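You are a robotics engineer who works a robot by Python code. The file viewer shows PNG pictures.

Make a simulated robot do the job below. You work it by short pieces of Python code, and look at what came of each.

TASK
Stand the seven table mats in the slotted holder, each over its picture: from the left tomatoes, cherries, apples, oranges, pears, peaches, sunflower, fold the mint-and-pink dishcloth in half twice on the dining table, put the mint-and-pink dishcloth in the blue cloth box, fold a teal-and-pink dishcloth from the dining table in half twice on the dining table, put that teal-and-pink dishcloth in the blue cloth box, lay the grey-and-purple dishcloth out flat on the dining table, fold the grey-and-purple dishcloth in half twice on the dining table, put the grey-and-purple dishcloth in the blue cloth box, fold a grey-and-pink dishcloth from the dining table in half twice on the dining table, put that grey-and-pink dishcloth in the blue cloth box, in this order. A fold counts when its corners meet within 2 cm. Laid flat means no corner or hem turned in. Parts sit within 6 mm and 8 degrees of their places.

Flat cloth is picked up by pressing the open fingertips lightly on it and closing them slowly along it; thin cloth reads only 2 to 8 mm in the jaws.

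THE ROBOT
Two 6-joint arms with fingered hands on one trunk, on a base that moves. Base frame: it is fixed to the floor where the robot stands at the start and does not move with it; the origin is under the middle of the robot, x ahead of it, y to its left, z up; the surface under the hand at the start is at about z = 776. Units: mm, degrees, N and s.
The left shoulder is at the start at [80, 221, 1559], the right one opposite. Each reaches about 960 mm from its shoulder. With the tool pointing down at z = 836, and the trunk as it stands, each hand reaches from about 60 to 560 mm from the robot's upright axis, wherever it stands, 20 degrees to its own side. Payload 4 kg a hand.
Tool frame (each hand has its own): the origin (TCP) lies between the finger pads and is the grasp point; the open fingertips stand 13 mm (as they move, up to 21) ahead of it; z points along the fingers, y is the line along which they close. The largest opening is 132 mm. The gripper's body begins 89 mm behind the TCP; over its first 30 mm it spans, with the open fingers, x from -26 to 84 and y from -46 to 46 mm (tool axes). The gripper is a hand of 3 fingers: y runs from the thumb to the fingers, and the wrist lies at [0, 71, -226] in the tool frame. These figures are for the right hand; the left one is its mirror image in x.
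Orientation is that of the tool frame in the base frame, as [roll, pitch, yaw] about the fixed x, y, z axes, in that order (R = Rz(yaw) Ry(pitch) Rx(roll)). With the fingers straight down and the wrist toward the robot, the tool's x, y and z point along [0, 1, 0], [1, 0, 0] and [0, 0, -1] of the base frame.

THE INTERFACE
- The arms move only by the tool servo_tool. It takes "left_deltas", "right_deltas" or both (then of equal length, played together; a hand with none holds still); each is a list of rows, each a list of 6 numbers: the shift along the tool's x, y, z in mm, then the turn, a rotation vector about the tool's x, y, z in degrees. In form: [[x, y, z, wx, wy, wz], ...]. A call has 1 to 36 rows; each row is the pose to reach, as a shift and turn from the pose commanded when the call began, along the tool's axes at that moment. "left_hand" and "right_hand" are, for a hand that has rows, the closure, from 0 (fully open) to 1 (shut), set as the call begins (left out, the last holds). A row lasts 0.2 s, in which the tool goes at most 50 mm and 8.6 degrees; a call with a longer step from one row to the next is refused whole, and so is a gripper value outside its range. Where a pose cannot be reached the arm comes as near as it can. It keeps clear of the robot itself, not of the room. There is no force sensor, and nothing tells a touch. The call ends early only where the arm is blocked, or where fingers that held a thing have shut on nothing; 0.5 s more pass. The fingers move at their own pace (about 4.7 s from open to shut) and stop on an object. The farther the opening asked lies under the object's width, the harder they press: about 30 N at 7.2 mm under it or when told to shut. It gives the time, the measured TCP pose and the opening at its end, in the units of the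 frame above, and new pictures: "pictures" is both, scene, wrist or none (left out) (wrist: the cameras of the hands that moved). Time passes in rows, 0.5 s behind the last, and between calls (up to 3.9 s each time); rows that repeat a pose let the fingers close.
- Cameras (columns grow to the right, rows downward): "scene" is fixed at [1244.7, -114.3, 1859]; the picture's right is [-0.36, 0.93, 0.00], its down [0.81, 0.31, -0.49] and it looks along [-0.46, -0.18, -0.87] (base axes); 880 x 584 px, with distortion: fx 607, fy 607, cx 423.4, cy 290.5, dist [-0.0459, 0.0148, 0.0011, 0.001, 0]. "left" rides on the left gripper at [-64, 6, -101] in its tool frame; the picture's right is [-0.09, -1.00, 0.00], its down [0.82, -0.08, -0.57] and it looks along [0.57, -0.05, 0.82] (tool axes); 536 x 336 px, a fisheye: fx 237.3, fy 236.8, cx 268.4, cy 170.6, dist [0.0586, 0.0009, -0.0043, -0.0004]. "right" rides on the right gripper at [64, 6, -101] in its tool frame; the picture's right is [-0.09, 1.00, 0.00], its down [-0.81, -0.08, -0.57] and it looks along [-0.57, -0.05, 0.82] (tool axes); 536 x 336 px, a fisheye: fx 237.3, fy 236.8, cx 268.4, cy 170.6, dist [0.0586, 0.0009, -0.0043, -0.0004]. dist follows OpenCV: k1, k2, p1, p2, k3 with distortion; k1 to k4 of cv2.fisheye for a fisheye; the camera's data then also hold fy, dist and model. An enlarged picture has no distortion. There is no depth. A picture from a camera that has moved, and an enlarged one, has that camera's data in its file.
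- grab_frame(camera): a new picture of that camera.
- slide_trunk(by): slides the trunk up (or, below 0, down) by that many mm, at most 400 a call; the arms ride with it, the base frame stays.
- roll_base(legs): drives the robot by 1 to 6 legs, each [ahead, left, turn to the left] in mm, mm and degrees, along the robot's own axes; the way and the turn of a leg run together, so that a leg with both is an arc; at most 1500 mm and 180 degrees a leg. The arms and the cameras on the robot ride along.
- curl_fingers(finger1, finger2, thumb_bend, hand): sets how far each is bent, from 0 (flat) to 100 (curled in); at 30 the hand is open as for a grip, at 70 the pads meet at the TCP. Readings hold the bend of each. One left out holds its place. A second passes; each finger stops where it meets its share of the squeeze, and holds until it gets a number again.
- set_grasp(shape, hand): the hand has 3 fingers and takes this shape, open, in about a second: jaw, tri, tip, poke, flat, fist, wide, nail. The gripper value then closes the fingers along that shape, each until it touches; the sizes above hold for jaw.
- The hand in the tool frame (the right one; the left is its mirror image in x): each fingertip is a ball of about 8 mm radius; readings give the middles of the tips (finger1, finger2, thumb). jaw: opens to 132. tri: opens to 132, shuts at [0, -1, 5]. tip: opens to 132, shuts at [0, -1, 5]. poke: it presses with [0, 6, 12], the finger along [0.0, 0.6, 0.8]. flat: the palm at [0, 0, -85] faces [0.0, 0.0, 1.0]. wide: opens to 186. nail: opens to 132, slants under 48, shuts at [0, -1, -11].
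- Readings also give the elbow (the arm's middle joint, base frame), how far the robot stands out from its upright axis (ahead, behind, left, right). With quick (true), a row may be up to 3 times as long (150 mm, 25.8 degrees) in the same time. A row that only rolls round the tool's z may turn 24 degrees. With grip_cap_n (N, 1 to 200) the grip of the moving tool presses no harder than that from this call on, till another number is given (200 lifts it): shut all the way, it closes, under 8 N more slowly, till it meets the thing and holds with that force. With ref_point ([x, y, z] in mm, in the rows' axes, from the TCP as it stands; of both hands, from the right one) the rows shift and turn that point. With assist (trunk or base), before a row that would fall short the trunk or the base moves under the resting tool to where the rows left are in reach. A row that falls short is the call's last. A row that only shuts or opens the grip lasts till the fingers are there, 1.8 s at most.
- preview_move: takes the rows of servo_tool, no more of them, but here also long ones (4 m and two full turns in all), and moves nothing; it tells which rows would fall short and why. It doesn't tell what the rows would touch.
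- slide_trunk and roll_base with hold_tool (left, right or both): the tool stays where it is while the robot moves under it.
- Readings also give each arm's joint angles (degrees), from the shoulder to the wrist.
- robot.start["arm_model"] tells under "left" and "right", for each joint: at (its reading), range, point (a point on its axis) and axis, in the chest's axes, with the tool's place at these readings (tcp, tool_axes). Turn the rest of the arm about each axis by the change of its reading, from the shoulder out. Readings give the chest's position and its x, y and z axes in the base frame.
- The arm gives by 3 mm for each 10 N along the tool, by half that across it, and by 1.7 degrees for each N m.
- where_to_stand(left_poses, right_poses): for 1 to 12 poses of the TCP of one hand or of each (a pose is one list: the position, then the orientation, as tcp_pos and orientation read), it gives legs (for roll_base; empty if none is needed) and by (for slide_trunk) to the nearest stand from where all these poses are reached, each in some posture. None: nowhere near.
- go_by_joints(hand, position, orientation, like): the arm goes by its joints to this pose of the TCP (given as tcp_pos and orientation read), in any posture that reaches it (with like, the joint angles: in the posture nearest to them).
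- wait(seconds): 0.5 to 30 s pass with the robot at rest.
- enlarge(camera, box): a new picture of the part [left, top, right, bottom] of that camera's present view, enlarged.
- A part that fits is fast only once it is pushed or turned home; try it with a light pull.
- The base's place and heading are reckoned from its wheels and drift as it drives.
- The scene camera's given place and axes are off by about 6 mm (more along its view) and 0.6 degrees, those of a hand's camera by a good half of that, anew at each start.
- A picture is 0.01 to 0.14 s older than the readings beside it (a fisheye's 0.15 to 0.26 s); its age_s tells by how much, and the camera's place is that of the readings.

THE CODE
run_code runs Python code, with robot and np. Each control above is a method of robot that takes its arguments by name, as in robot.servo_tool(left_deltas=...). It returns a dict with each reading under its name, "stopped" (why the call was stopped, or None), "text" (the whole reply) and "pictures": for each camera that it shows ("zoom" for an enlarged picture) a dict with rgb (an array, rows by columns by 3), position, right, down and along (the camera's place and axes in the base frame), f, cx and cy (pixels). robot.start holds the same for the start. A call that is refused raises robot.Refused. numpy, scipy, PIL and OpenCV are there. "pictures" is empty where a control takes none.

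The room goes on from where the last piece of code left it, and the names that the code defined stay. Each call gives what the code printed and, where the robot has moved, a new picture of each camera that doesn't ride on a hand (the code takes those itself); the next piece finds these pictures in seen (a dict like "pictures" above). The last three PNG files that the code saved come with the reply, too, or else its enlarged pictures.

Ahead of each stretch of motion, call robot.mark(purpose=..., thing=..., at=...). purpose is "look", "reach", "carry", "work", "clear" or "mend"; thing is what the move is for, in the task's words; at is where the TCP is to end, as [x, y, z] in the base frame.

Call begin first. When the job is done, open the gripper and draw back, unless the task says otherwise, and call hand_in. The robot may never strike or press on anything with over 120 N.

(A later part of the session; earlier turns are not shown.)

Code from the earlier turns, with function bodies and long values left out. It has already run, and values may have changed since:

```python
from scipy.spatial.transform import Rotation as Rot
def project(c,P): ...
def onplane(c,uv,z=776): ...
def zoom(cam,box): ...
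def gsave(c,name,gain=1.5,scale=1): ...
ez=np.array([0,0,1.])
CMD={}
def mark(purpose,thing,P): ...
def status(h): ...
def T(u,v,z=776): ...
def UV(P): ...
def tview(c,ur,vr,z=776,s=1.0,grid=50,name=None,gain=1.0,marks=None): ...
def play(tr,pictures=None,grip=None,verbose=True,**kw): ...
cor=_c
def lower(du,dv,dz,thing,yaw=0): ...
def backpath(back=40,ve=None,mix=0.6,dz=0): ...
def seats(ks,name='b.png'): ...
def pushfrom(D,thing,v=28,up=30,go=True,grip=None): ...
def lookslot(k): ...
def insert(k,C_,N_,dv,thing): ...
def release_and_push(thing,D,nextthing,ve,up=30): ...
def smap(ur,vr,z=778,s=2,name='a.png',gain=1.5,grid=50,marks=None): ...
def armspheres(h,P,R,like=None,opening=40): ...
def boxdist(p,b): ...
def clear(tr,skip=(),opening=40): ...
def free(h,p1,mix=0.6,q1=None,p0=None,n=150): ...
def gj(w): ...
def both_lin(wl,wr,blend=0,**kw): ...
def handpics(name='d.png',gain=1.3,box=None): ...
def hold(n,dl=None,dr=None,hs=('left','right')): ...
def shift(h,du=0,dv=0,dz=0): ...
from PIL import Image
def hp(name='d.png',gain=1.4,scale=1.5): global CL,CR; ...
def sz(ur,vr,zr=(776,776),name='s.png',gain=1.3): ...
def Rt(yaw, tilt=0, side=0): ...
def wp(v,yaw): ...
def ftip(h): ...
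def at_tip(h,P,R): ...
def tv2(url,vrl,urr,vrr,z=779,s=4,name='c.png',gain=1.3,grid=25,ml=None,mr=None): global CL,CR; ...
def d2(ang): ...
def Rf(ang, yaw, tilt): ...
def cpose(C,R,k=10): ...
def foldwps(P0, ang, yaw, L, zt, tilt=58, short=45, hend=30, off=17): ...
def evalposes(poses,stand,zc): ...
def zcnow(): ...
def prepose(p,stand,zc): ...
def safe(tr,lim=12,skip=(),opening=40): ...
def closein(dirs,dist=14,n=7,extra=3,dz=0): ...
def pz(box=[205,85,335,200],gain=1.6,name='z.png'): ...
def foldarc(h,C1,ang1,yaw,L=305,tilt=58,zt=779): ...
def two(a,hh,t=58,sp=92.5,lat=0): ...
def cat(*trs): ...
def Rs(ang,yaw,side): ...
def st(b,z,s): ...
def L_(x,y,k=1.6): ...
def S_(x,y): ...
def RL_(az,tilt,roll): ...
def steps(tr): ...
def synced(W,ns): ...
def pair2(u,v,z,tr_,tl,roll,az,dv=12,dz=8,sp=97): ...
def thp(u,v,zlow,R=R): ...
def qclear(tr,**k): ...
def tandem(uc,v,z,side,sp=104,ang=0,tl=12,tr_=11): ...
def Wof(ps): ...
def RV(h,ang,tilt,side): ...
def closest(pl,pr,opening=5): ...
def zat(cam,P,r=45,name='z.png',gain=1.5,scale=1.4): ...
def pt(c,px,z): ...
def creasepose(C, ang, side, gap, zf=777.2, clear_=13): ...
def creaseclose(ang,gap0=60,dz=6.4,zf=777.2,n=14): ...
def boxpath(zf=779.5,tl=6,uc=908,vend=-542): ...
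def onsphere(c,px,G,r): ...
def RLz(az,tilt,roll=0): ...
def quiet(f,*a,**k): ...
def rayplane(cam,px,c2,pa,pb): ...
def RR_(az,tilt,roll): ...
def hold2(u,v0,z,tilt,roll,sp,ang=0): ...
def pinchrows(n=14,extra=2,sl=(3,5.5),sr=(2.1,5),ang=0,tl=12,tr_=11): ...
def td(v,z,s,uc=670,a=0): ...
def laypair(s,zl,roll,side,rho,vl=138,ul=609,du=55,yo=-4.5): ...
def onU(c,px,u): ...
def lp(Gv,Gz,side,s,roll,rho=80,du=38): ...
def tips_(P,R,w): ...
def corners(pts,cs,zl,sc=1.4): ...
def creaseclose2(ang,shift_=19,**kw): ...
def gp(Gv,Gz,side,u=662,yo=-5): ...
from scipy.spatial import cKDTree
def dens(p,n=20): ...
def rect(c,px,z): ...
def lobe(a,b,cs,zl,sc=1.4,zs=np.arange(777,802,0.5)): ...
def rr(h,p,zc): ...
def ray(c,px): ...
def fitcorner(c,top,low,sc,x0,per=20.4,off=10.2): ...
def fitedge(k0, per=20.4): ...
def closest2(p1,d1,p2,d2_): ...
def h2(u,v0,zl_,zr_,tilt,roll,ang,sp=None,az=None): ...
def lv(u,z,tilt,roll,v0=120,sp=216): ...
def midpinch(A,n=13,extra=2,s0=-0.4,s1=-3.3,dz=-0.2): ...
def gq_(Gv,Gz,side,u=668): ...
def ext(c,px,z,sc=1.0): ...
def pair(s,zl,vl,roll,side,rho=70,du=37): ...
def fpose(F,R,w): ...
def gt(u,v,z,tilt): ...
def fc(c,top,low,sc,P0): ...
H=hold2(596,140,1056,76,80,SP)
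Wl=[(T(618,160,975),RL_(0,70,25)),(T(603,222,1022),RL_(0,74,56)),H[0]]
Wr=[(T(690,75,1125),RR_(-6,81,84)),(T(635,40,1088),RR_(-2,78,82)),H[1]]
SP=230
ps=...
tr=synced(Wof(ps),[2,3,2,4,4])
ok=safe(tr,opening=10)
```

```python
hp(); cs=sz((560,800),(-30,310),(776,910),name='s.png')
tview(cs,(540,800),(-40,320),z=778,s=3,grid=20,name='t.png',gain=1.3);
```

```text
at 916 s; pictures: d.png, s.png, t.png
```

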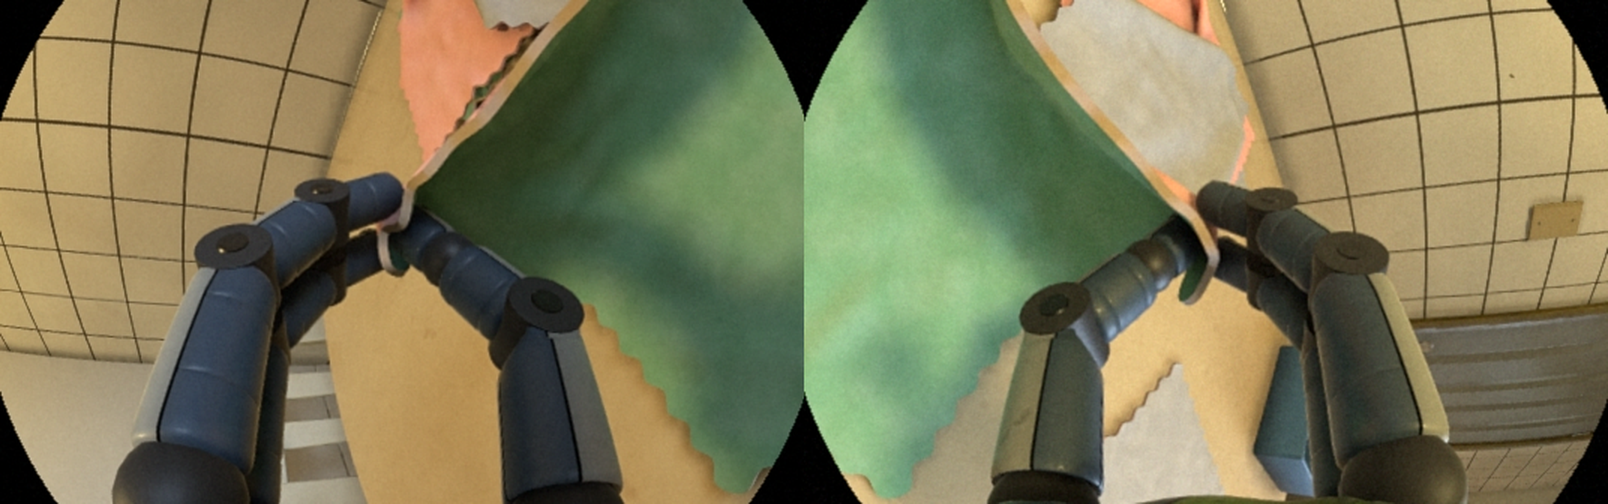

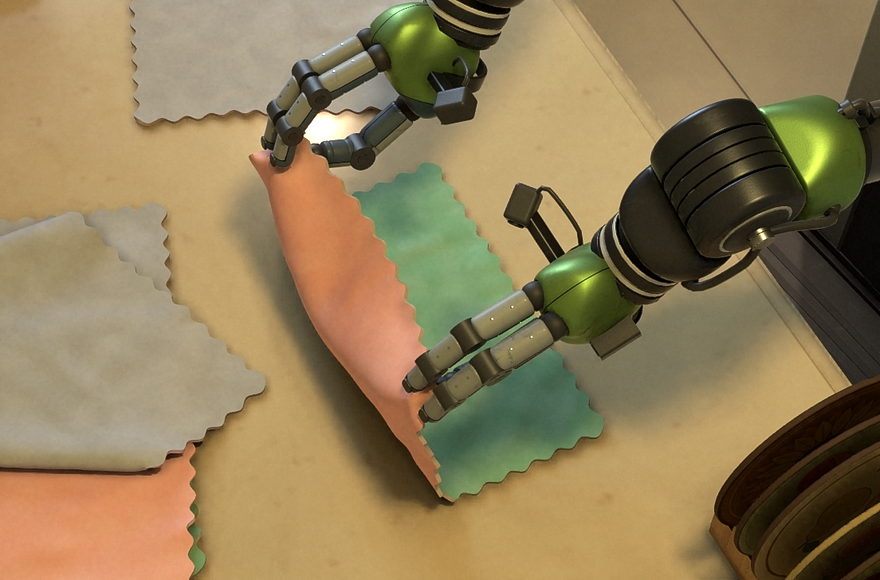

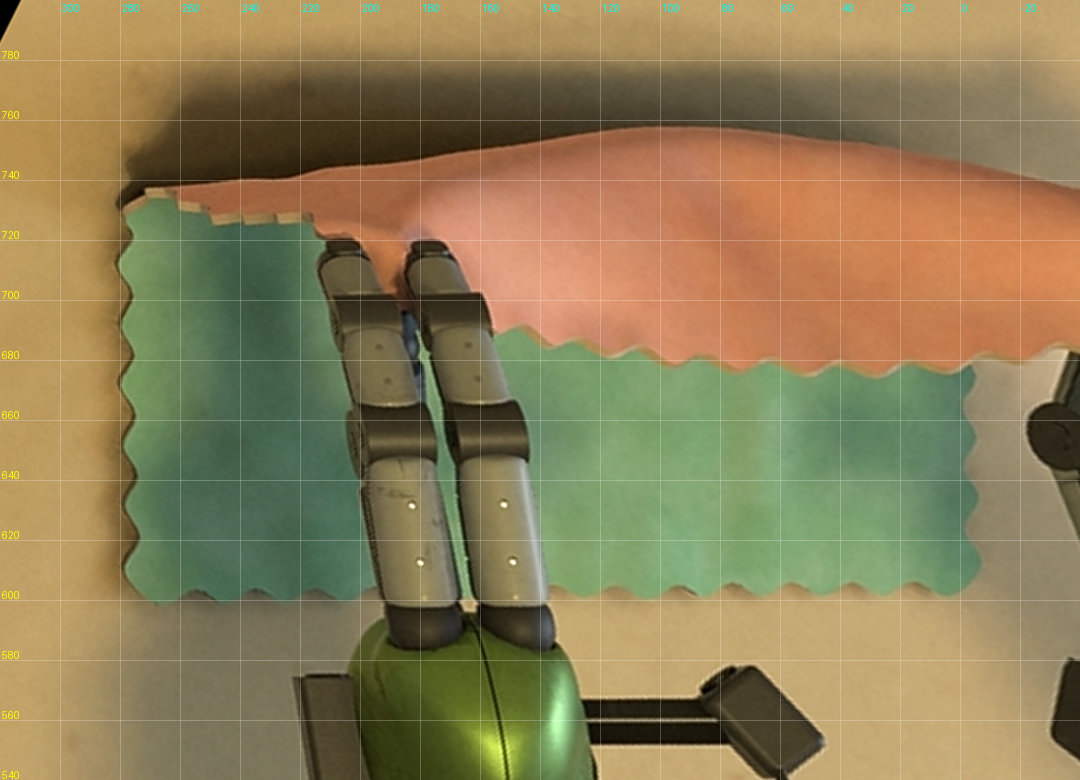

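```python
cs=sz((700,760),(10,270),(870,915),name='s.png',gain=1.4)
zr=zoom('right',[130,0,310,180]); gsave(zr,'z.png',1.4,1.6); zr=cor(zr,'right')
zl=zoom('left',[226,0,406,180]); gsave(zl,'z2.png',1.4,1.6); zl=cor(zl,'left')
```

```text
at 920 s; pictures: s.png, z.png, z2.png
```

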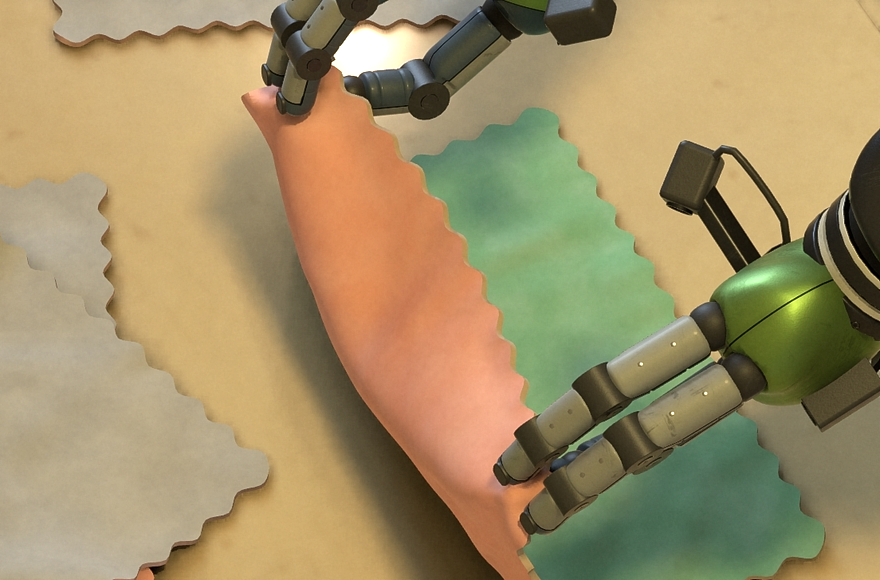

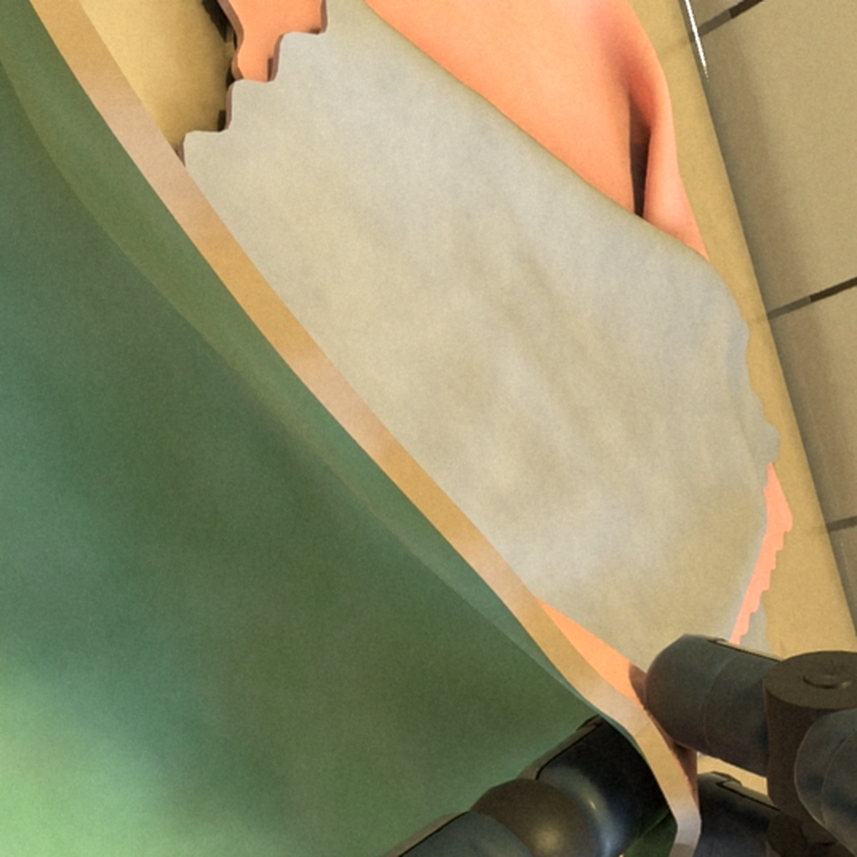

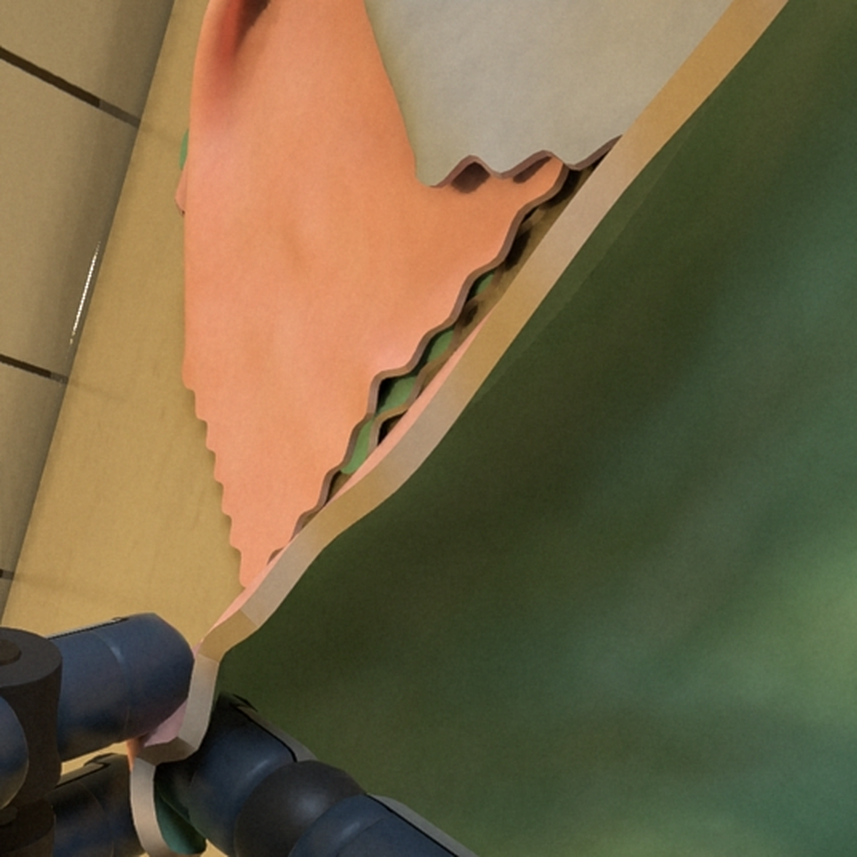

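```python
def oncurve(cs,px,cam,curve,sc,zr_=(800,1100)):
    C=dens(curve,20)/sc; tree=cKDTree(C); best=None
    for z in np.arange(zr_[0],zr_[1],0.5):
        P=np.ravel(onplane(cs,np.array(px,float),z)); d=tree.query(project(cam,P)[0])[0]
        if best is None or d<best[0]: best=(d,UV(P))
    return best[1].round(1),round(best[0],1)
cr=[(338,70),(370,105),(396,136),(422,168),(446,204),(466,239),(485,276),(501,311),(515,347),(527,383)]
er=[(55,0),(125,125),(200,230),(265,320),(330,395),(400,470),(470,545),(530,615),(590,690),(630,725),(670,780),(685,830)]
el=[(760,0),(690,85),(620,170),(550,260),(490,345),(430,425),(385,480),(320,530),(270,580),(235,625),(207,655),(198,720)]
for p in cr: print(p,oncurve(cs,p,zr,er,1.6,(850,930)),oncurve(cs,p,zl,el,1.6,(850,930)))
```

```text
(338, 70) (array([725. ,  32.6, 913. ]), 0.4) (array([707.1, -15.4, 850. ]), 14481.9)
(370, 105) (array([719.9,  54.9, 911. ]), 0.9) (array([702.3,  10. , 850. ]), 14481.9)
(396, 136) (array([716. ,  73.1, 908. ]), 1.9) (array([722.3,  88.5, 929.5]), 9703.5)
(422, 168) (array([712.4,  91.6, 905. ]), 2.0) (array([719.7, 108.6, 929.5]), 3243.1)
(446, 204) (array([711. , 112.5, 903.5]), 1.3) (array([718.7, 130. , 929.5]), 1331.0)
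(466, 239) (array([706.3, 121.9, 886.5]), 174.8) (array([719. , 149.8, 929.5]), 574.6)
(485, 276) (array([700.5, 128.3, 863. ]), 353.7) (array([716.5, 162.5, 917.5]), 200.0)
(501, 311) (array([698.5, 140.2, 850. ]), 516.2) (array([714.3, 173. , 904. ]), 0.3)
(515, 347) (array([701.4, 160. , 850. ]), 788.2) (array([717.9, 193.5, 907. ]), 0.5)
(527, 383) (array([705.1, 179.2, 850. ]), 1180.1) (array([722.6, 214.1, 911.5]), 0.1)
at 920 s; pictures: none, as the robot has not moved
```

```python
ps=[hold2(u,v0,z,t,ro,SP,ang=0.4) for u,v0,z,t,ro in [(752,137,886,68,72),(716,135,858,66,70),(676,133.5,834,64,68),(644,133,818,62,66)]]
tr=synced(Wof(ps),[3,3,3,3]); ok=safe(tr,opening=10,lim=6); print(ok)
mark('work','teal-and-pink dishcloth',ps[-1][0][0])
if ok: r=play(tr)
```

```text
clear: {'col left': 55, 'mats left': 38, 'table left': 15, 'table right': 15}
True
left at [643.1 247.3 818.3] err [-0.1 -0.7  0.3] ang [-0.   0.4  0.1] w 0.0 t 923.3
right at [645.4  17.4 818.3] err [ 0.6 -0.6  0.3] ang [-0.3  0.1 -0.1] w 0.0 t 923.3
at 923 s; pictures: scene
```

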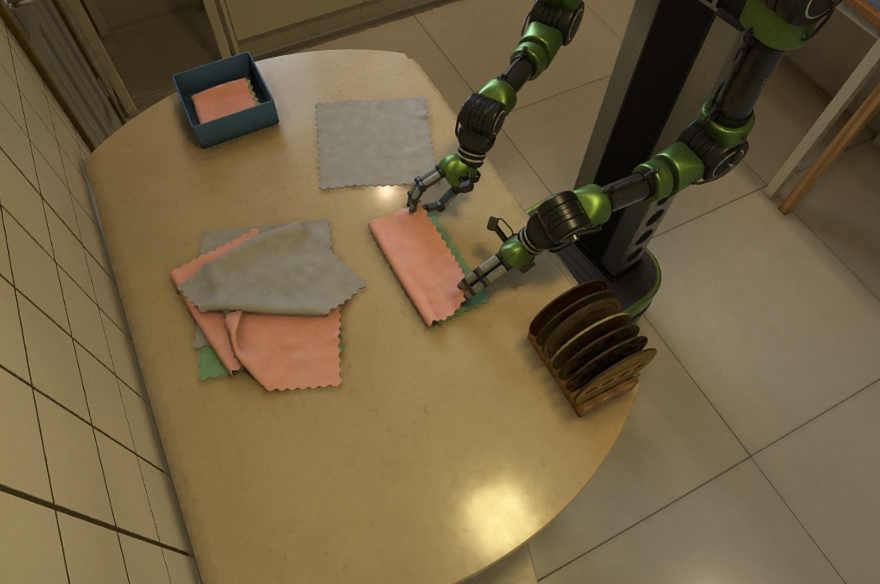

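```python
cs=sz((590,760),(240,300),(776,820),name='s.png',gain=1.4)
tview(cs,(585,765),(220,310),z=780,s=5,grid=10,name='t.png',gain=1.4)
c2=sz((560,800),(-30,310),(776,830),name='s2.png')
```

```text
at 925 s; pictures: s.png, t.png, s2.png
```

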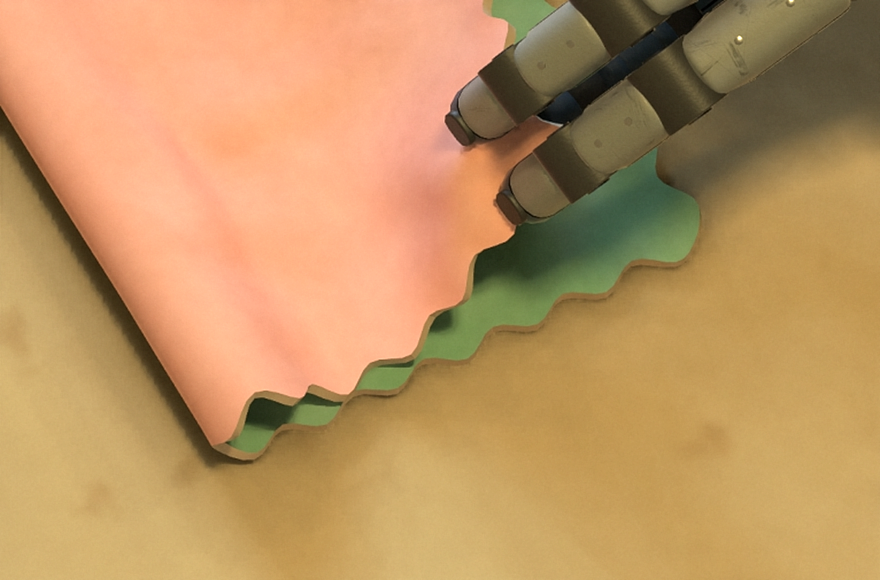

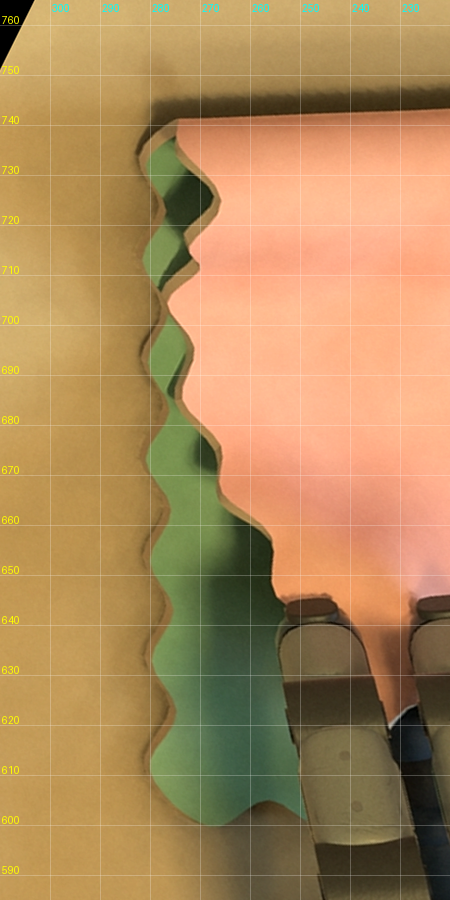

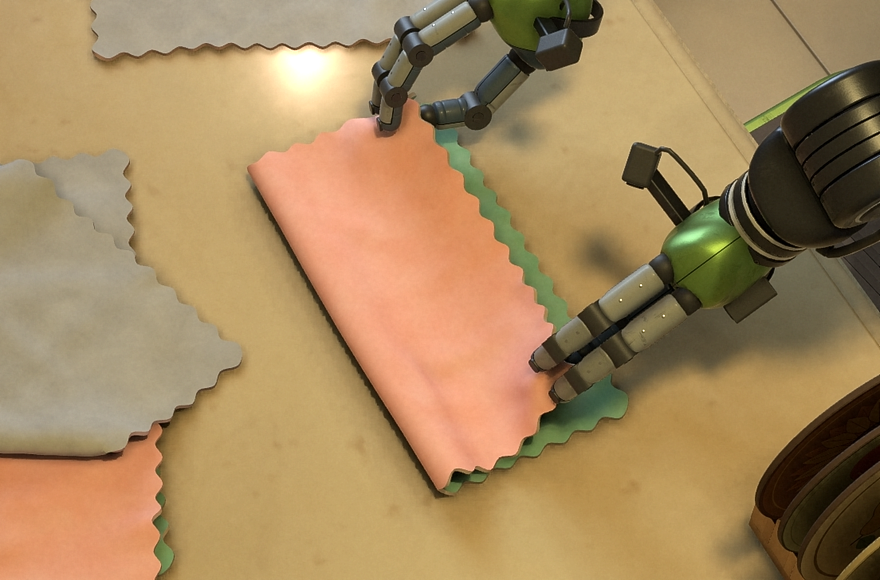

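```python
ps=[hold2(631,133,812,62,66,SP,ang=0.4)]
tr=synced(Wof(ps),[3]); ok=safe(tr,opening=10,lim=6); print(ok)
if ok: r=play(tr)
```

```text
clear: {'col left': 49, 'mats left': 37, 'table left': 9, 'table right': 9}
True
left at [630.1 246.8 812.2] err [-0.1 -1.2  0.2] ang [0.  0.3 0.1] w 0.0 t 930.9
right at [632.1  17.  812.3] err [ 0.3 -1.   0.3] ang [-0.3  0.1 -0.1] w 0.0 t 930.9
at 931 s; pictures: scene
```

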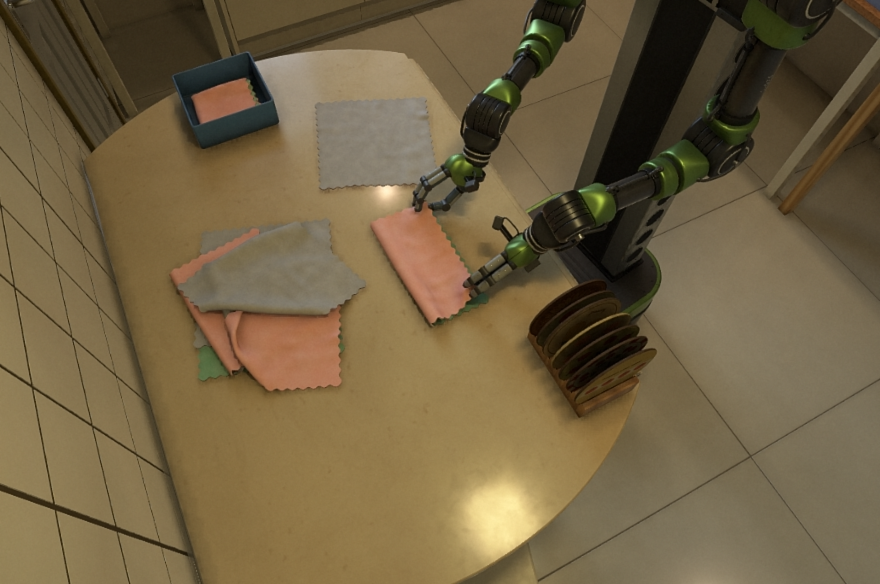

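```python
cs=sz((590,760),(240,300),(776,820),name='s.png',gain=1.4)
a=tview(cs,(585,765),(220,310),z=781,s=5,grid=10,name='t.png',gain=1.4)
c2=sz((590,760),(-30,40),(776,820),name='s2.png',gain=1.4)
b=tview(c2,(585,765),(-40,50),z=781,s=5,grid=10,name='t2.png',gain=1.4)
Image.fromarray(np.concatenate([np.array(Image.open('t.png')),np.array(Image.open('t2.png'))],1)).save('t3.png')
hp()
```

```text
at 934 s; pictures: t2.png, t3.png, d.png
```

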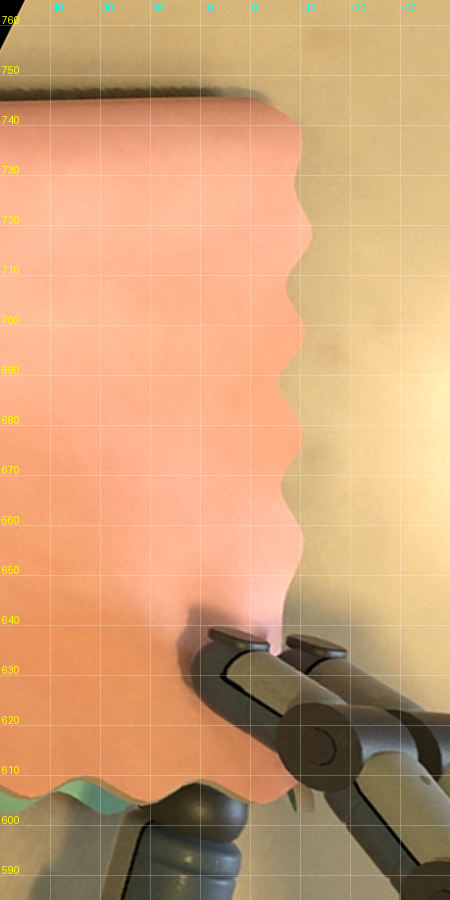

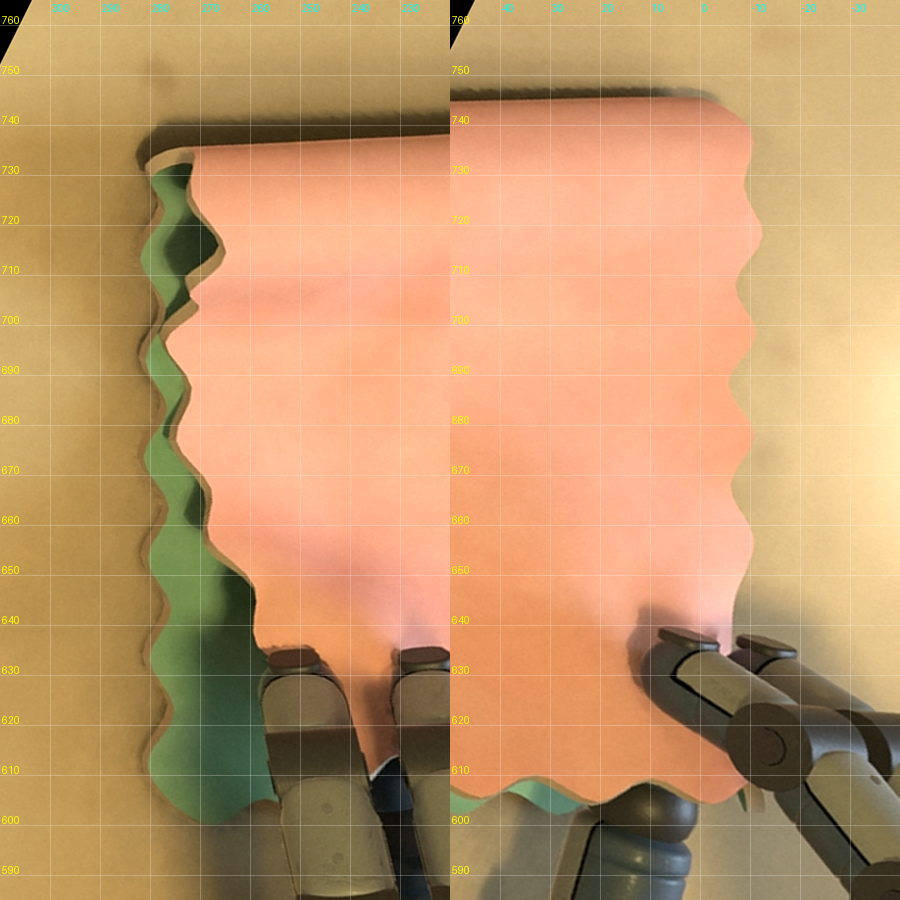

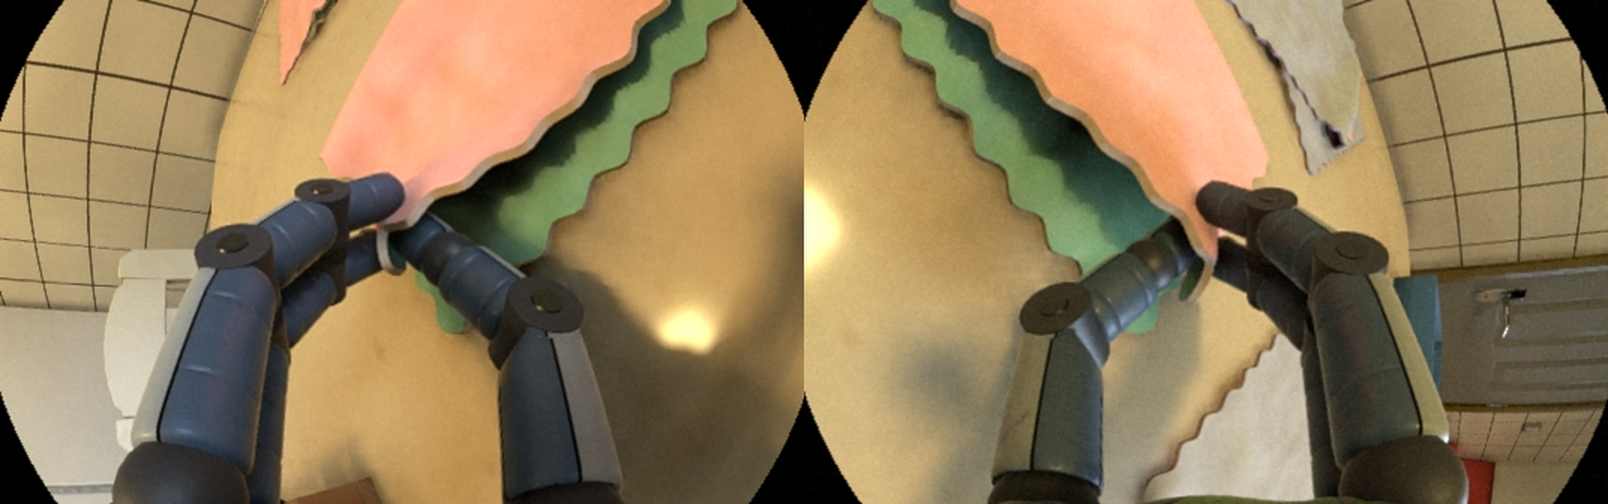

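```python
ps=[hold2(u,133,z,t,66,SP,ang=0.4) for u,z,t in [(629,814,62),(628,817,62),(598,819,62),(570,840,62)]]
tr=synced(Wof(ps),[2,2,4,3]); ok=safe(tr,opening=22,lim=2); print(ok)
mark('clear','teal-and-pink dishcloth',ps[-1][0][0])
if ok: r=play(tr,grip={'left':gj(22),'right':gj(22)})
```

```text
clear: {'col left': 37, 'mats left': 37, 'table left': 9, 'table right': 9}
True
left at [568.9 248.  840.8] err [-0.3  0.   0.8] ang [0.  0.2 0. ] w 23.8 t 937.7
right at [571.1  17.2 840.2] err [ 0.3 -0.8  0.2] ang [-0.3  0.1 -0.1] w 24.0 t 937.7
at 938 s; pictures: scene
```

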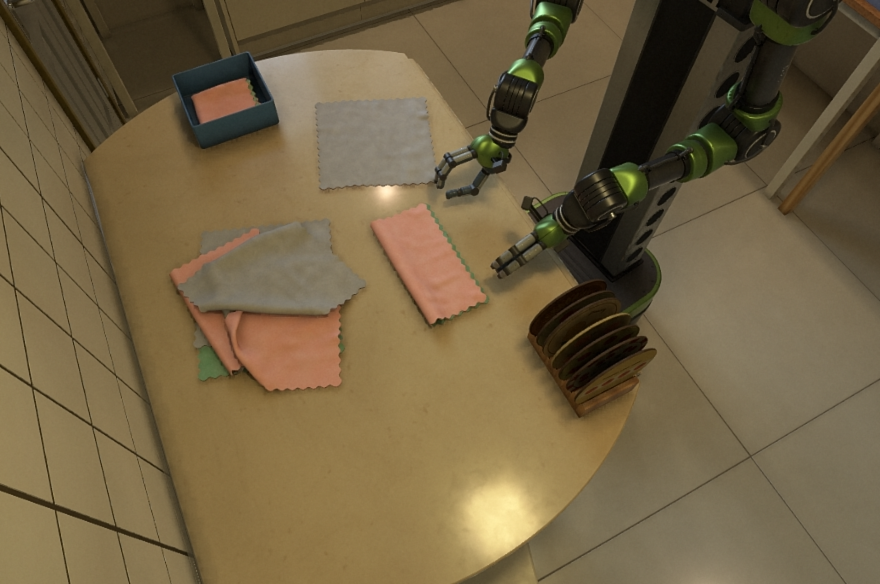

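```python
cs=sz((570,770),(-30,300),(776,790),name='s.png',gain=1.3)
tview(cs,(570,770),(-30,300),z=781,s=3.2,grid=20,name='t.png',gain=1.3); hp()
```

```text
at 938 s; pictures: s.png, t.png, d.png
```

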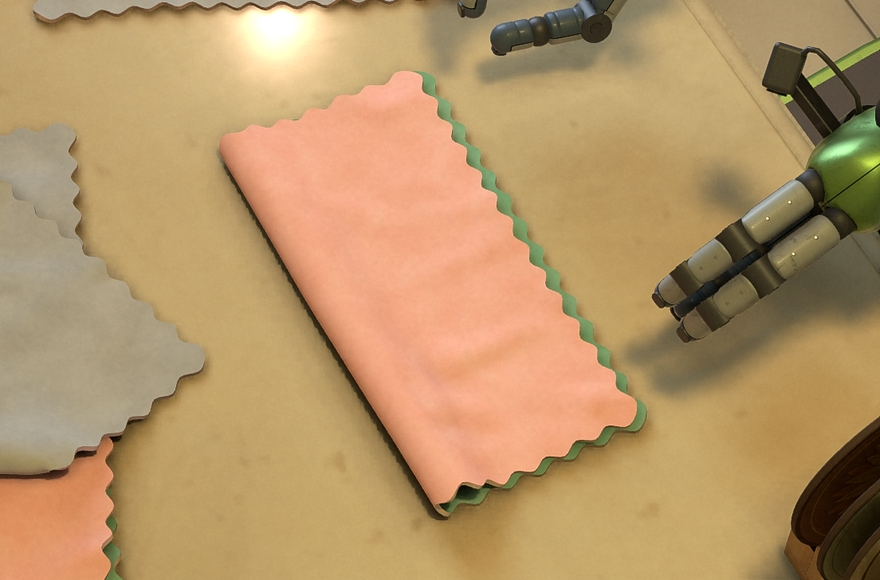

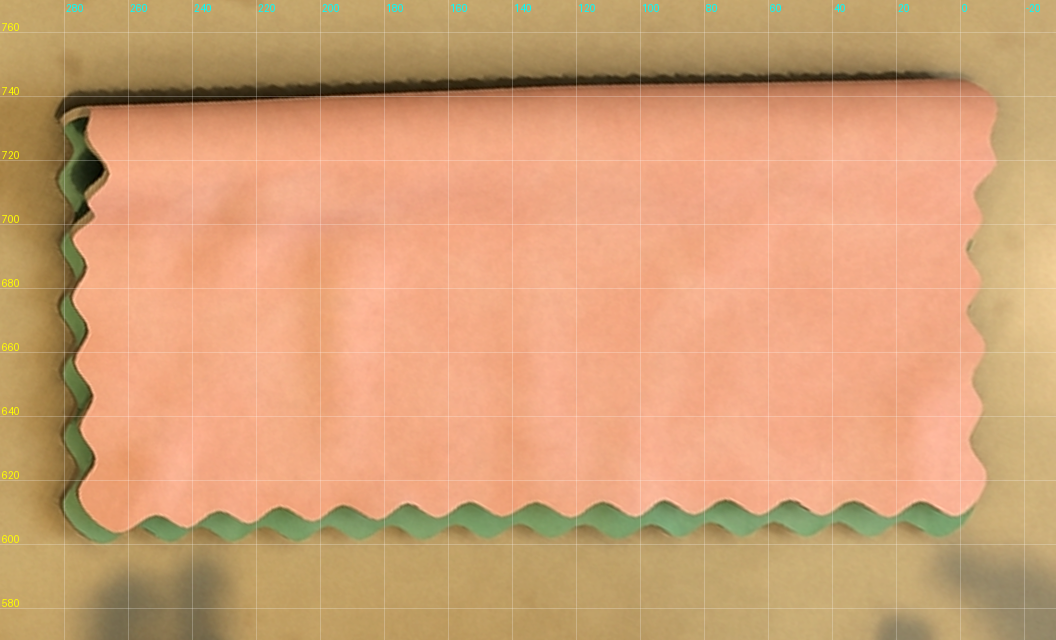

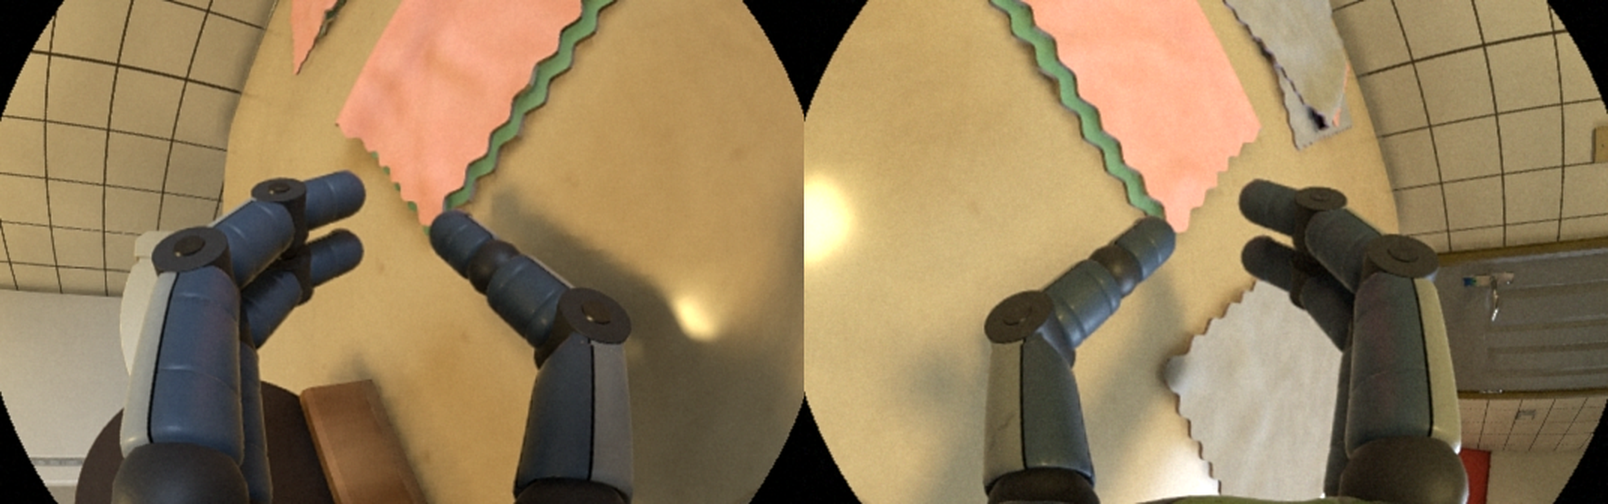

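```python
A=0.45
Rm=Rs(A,-90,-0.8); Pm=T(671,135.3,792.9)
R0=CMD['right'][1]; half=R0@Rot.from_rotvec(0.5*Rot.from_matrix(R0.T@Rm).as_rotvec()).as_matrix()
Wr=[(T(618,70,862),half),(Pm+30*ez,Rm),(Pm+6*ez,Rm),(Pm,Rm)]
Wl=[(T(562,205,858),RL_(0,62,36)),(T(560,150,866),RL_(0,62,4)),(T(560,140,866),RL_(0,62,0)),(T(560,138,866),RL_(0,62,0))]
tr=synced({'left':Wl,'right':Wr},[6,6,2,2]); ok=safe(tr,opening=60,lim=1); print(ok)
mark('reach','teal-and-pink dishcloth',Pm)
if ok: r=play(tr,grip={'left':gj(70),'right':gj(56)}); status('right')
```

```text
clear: {'col left': 37, 'mats left': 50, 'table left': 30, 'table right': 32, 'arms': 35}
True
left at [559.8 138.1 866. ] err [-0.2  0.1  0. ] ang [-0.   0.2 -0. ] w 69.1 t 942.2
right at [671.6 136.1 793.7] err [0.6 0.8 0.8] ang [ 0.   0.1 -0.3] w 55.9 t 942.2
right tips [[12.4, 35.0, 5.9], [-12.1, 35.8, 4.8], [-0.3, -36.8, 3.8]] low z [780.3 781.4 780.4] bend [53.0, 53.0, 53.0]
at 942 s; pictures: scene
```

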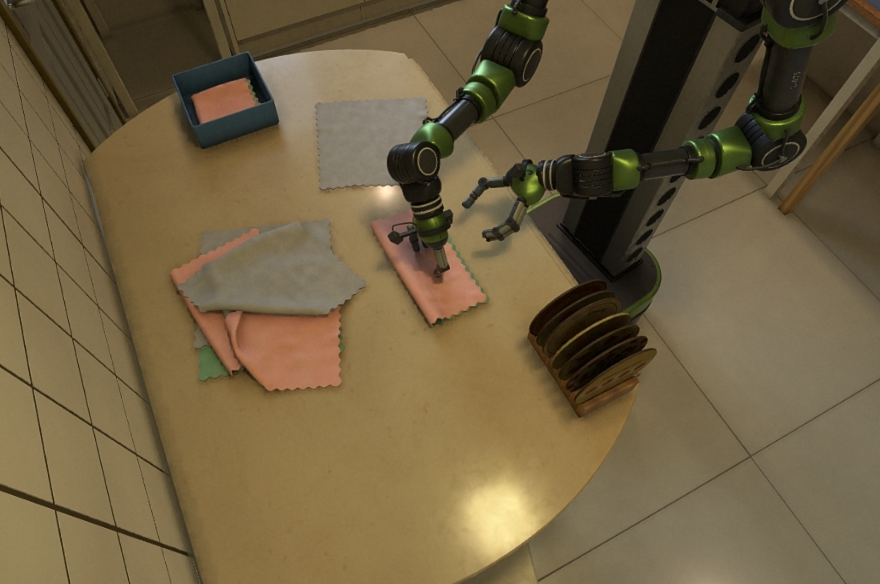

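```python
mark('work','teal-and-pink dishcloth',Pm)
r=play(midpinch(A),grip={'right':1},grip_cap_n=7); status('right')
cs=sz((570,770),(-30,300),(776,830),name='s.png',gain=1.3); hp()
```

```text
right at [671.9 135.6 794.5] err [0.9 0.3 1.8] ang [-0.   0.3  0.2] w 0.5 t 945.5
right tips [[12.1, 5.3, 6.5], [-12.2, 6.7, 5.6], [0.1, -12.8, 4.2]] low z [780.4 781.2 780.6] bend [70.0, 70.0, 68.0]
at 946 s; pictures: scene, s.png, d.png
```

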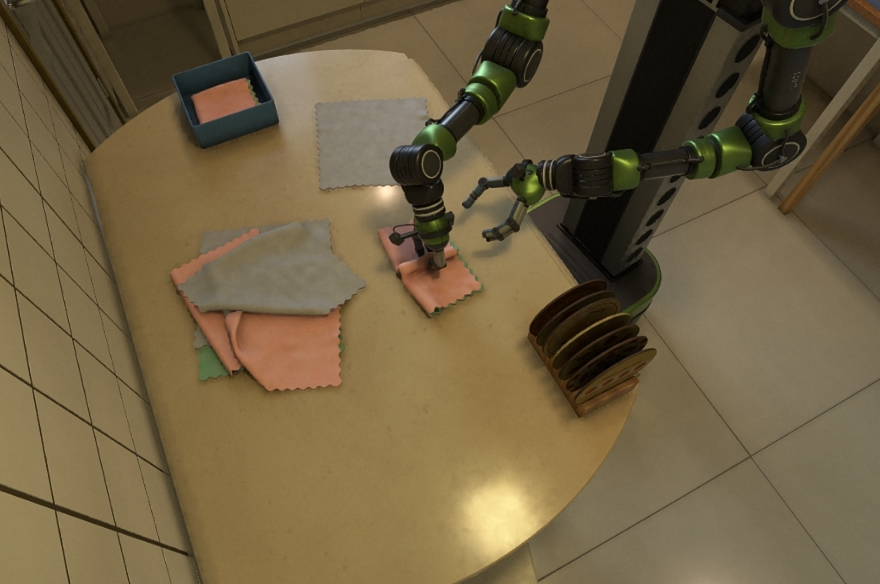

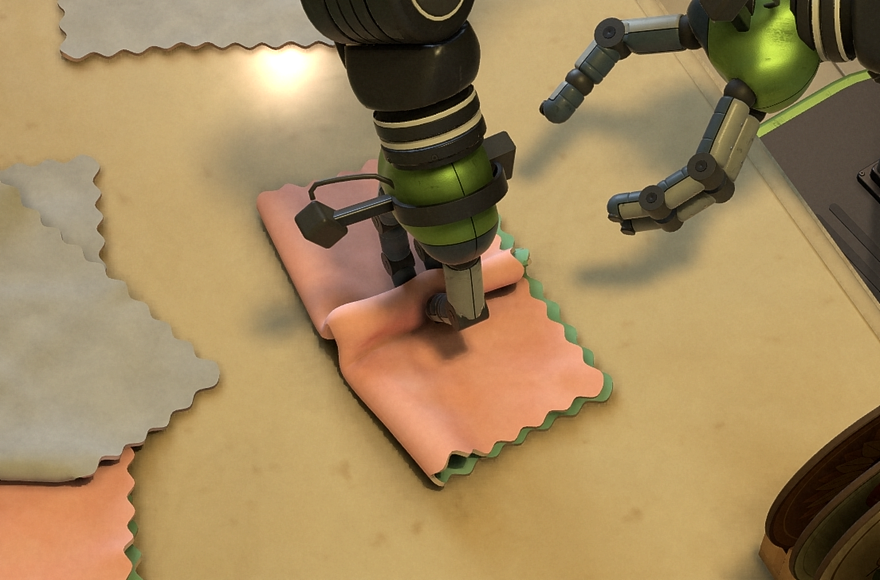

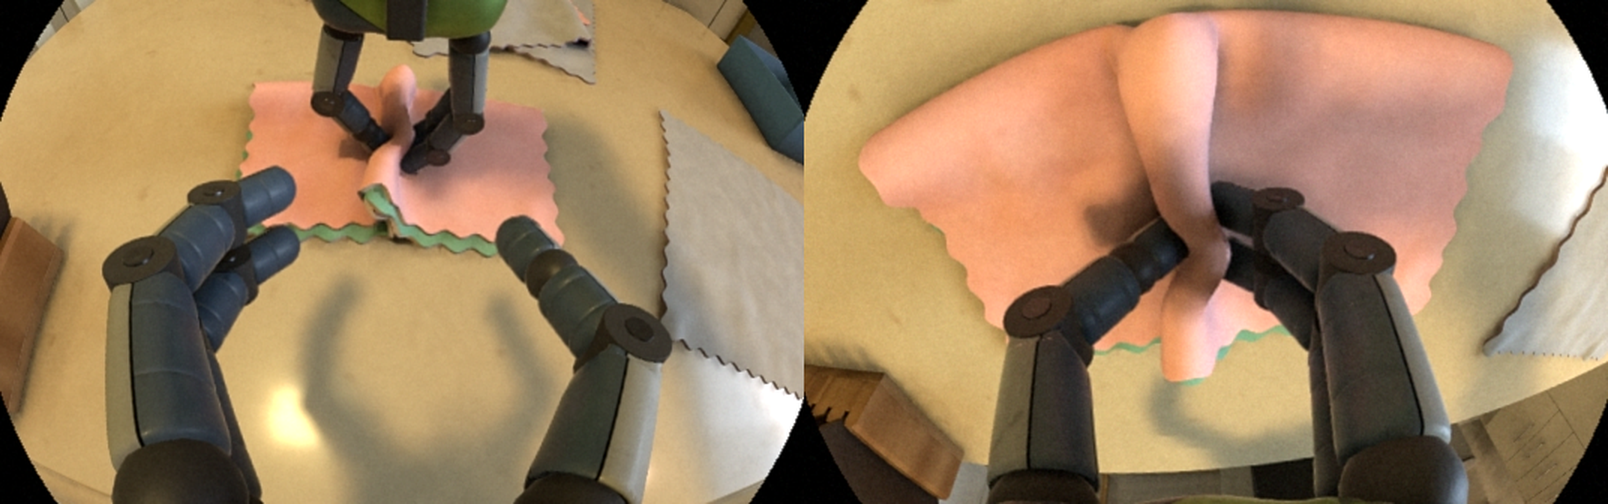

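```python
tview(cs,(580,760),(-10,280),z=781,s=3.2,grid=20,name='t.png',gain=1.3)
Wr=[(T(671,135.3,830),Rs(A,-90,-2)),(T(671,135.3,944),Rs(0,-90,0))]
tr=synced({'right':Wr},[4,8])
r=play(tr,grip={'right':1},grip_cap_n=12); status('right')
```

```text
right at [671.1 135.7 943.8] err [ 0.1  0.4 -0.2] ang [-0.2 -0.1  0.1] w 0.0 t 948.4
right tips [[11.7, 5.2, 7.0], [-12.3, 5.4, 6.1], [0.1, -12.8, 4.2]] low z [928.8 929.7 930.6] bend [71.0, 71.0, 68.0]
at 948 s; pictures: scene, t.png
```

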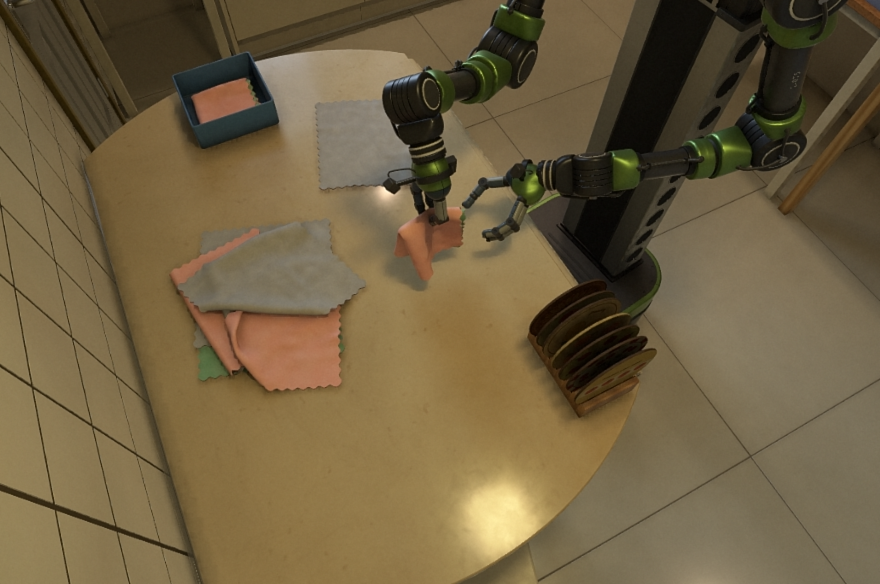

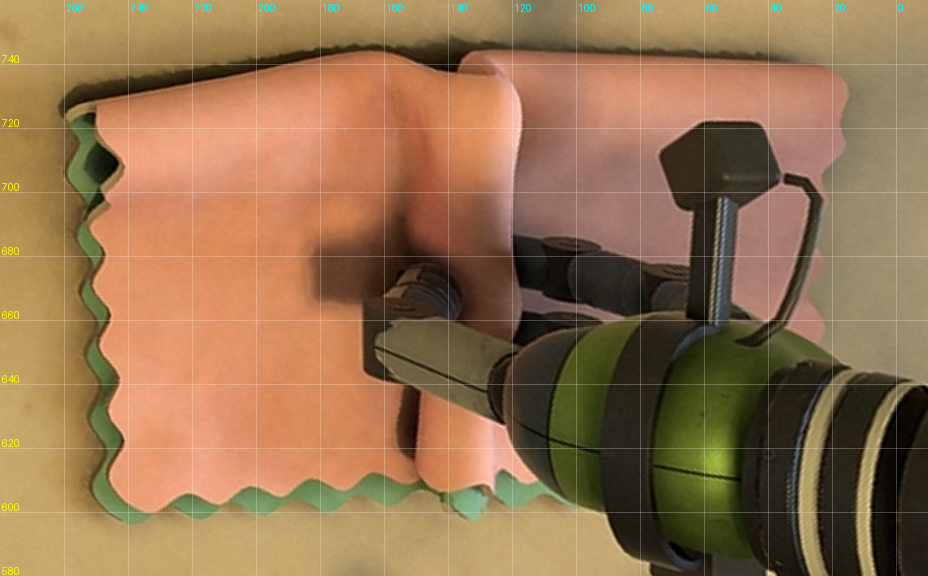

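```python
zlA=zat('left',T(610,135,850),r=90,name='z.png',gain=1.5,scale=1.4)
cs=sz((570,760),(60,210),(800,950),name='s.png')
```

```text
at 949 s; pictures: z.png, s.png
```

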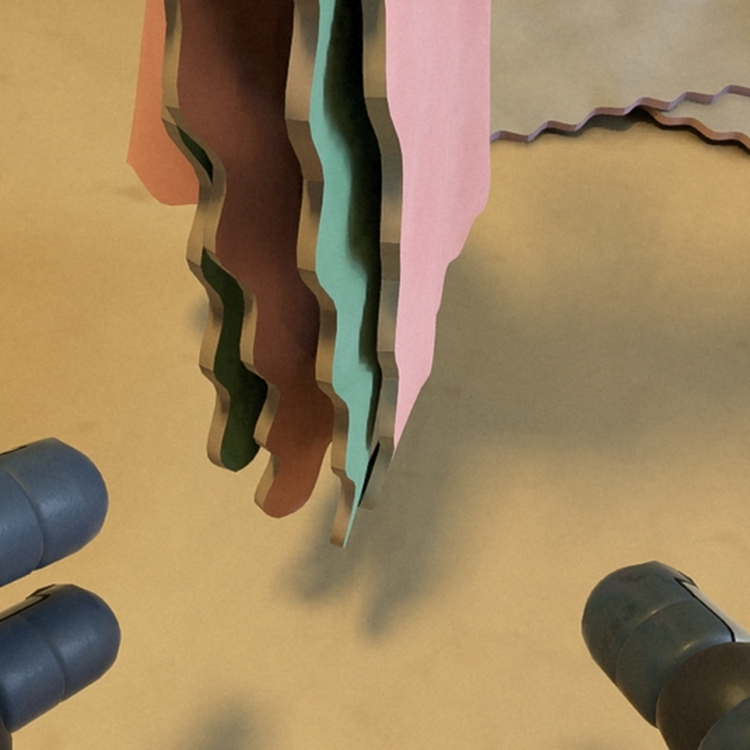

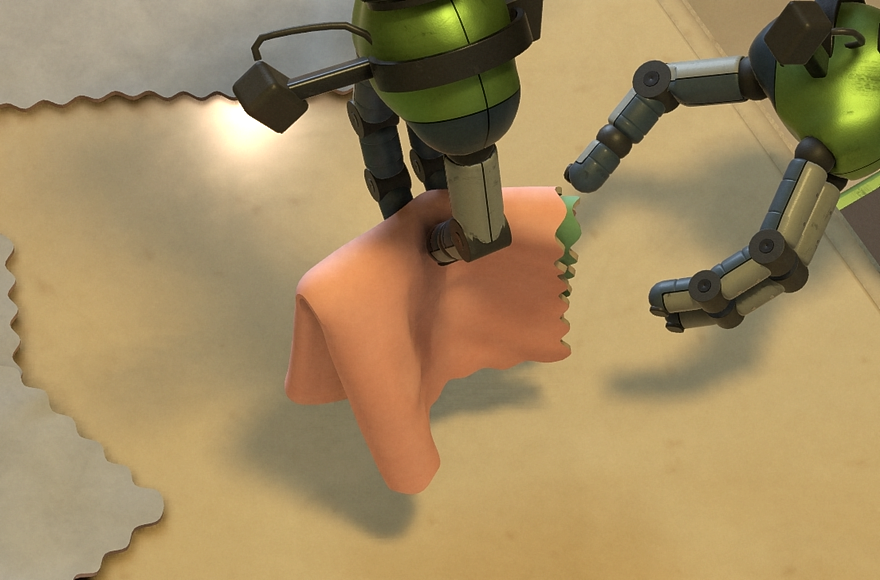

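```python
print([onU(zlA,np.array(p)/1.4,620).round(0).tolist() for p in [(205,370),(259,440),(338,470),(385,435)]])
Lp=(T(598,148,858),RL_(0,62,0))
tr=synced({'left':[Lp]},[3]); mark('reach','teal-and-pink dishcloth corners',Lp[0])
r=play(tr,grip={'left':gj(60)})
zlB=zat('left',T(620,148,845),r=70,name='z.png',gain=1.5,scale=1.4)
```

```text
[[620.0, 168.0, 850.0], [620.0, 158.0, 831.0], [620.0, 141.0, 824.0], [620.0, 132.0, 836.0]]
left at [597.9 148.4 858.8] err [-0.1  0.4  0.8] ang [-0.   0.2  0. ] w 60.2 t 949.8
at 950 s; pictures: scene, z.png
```

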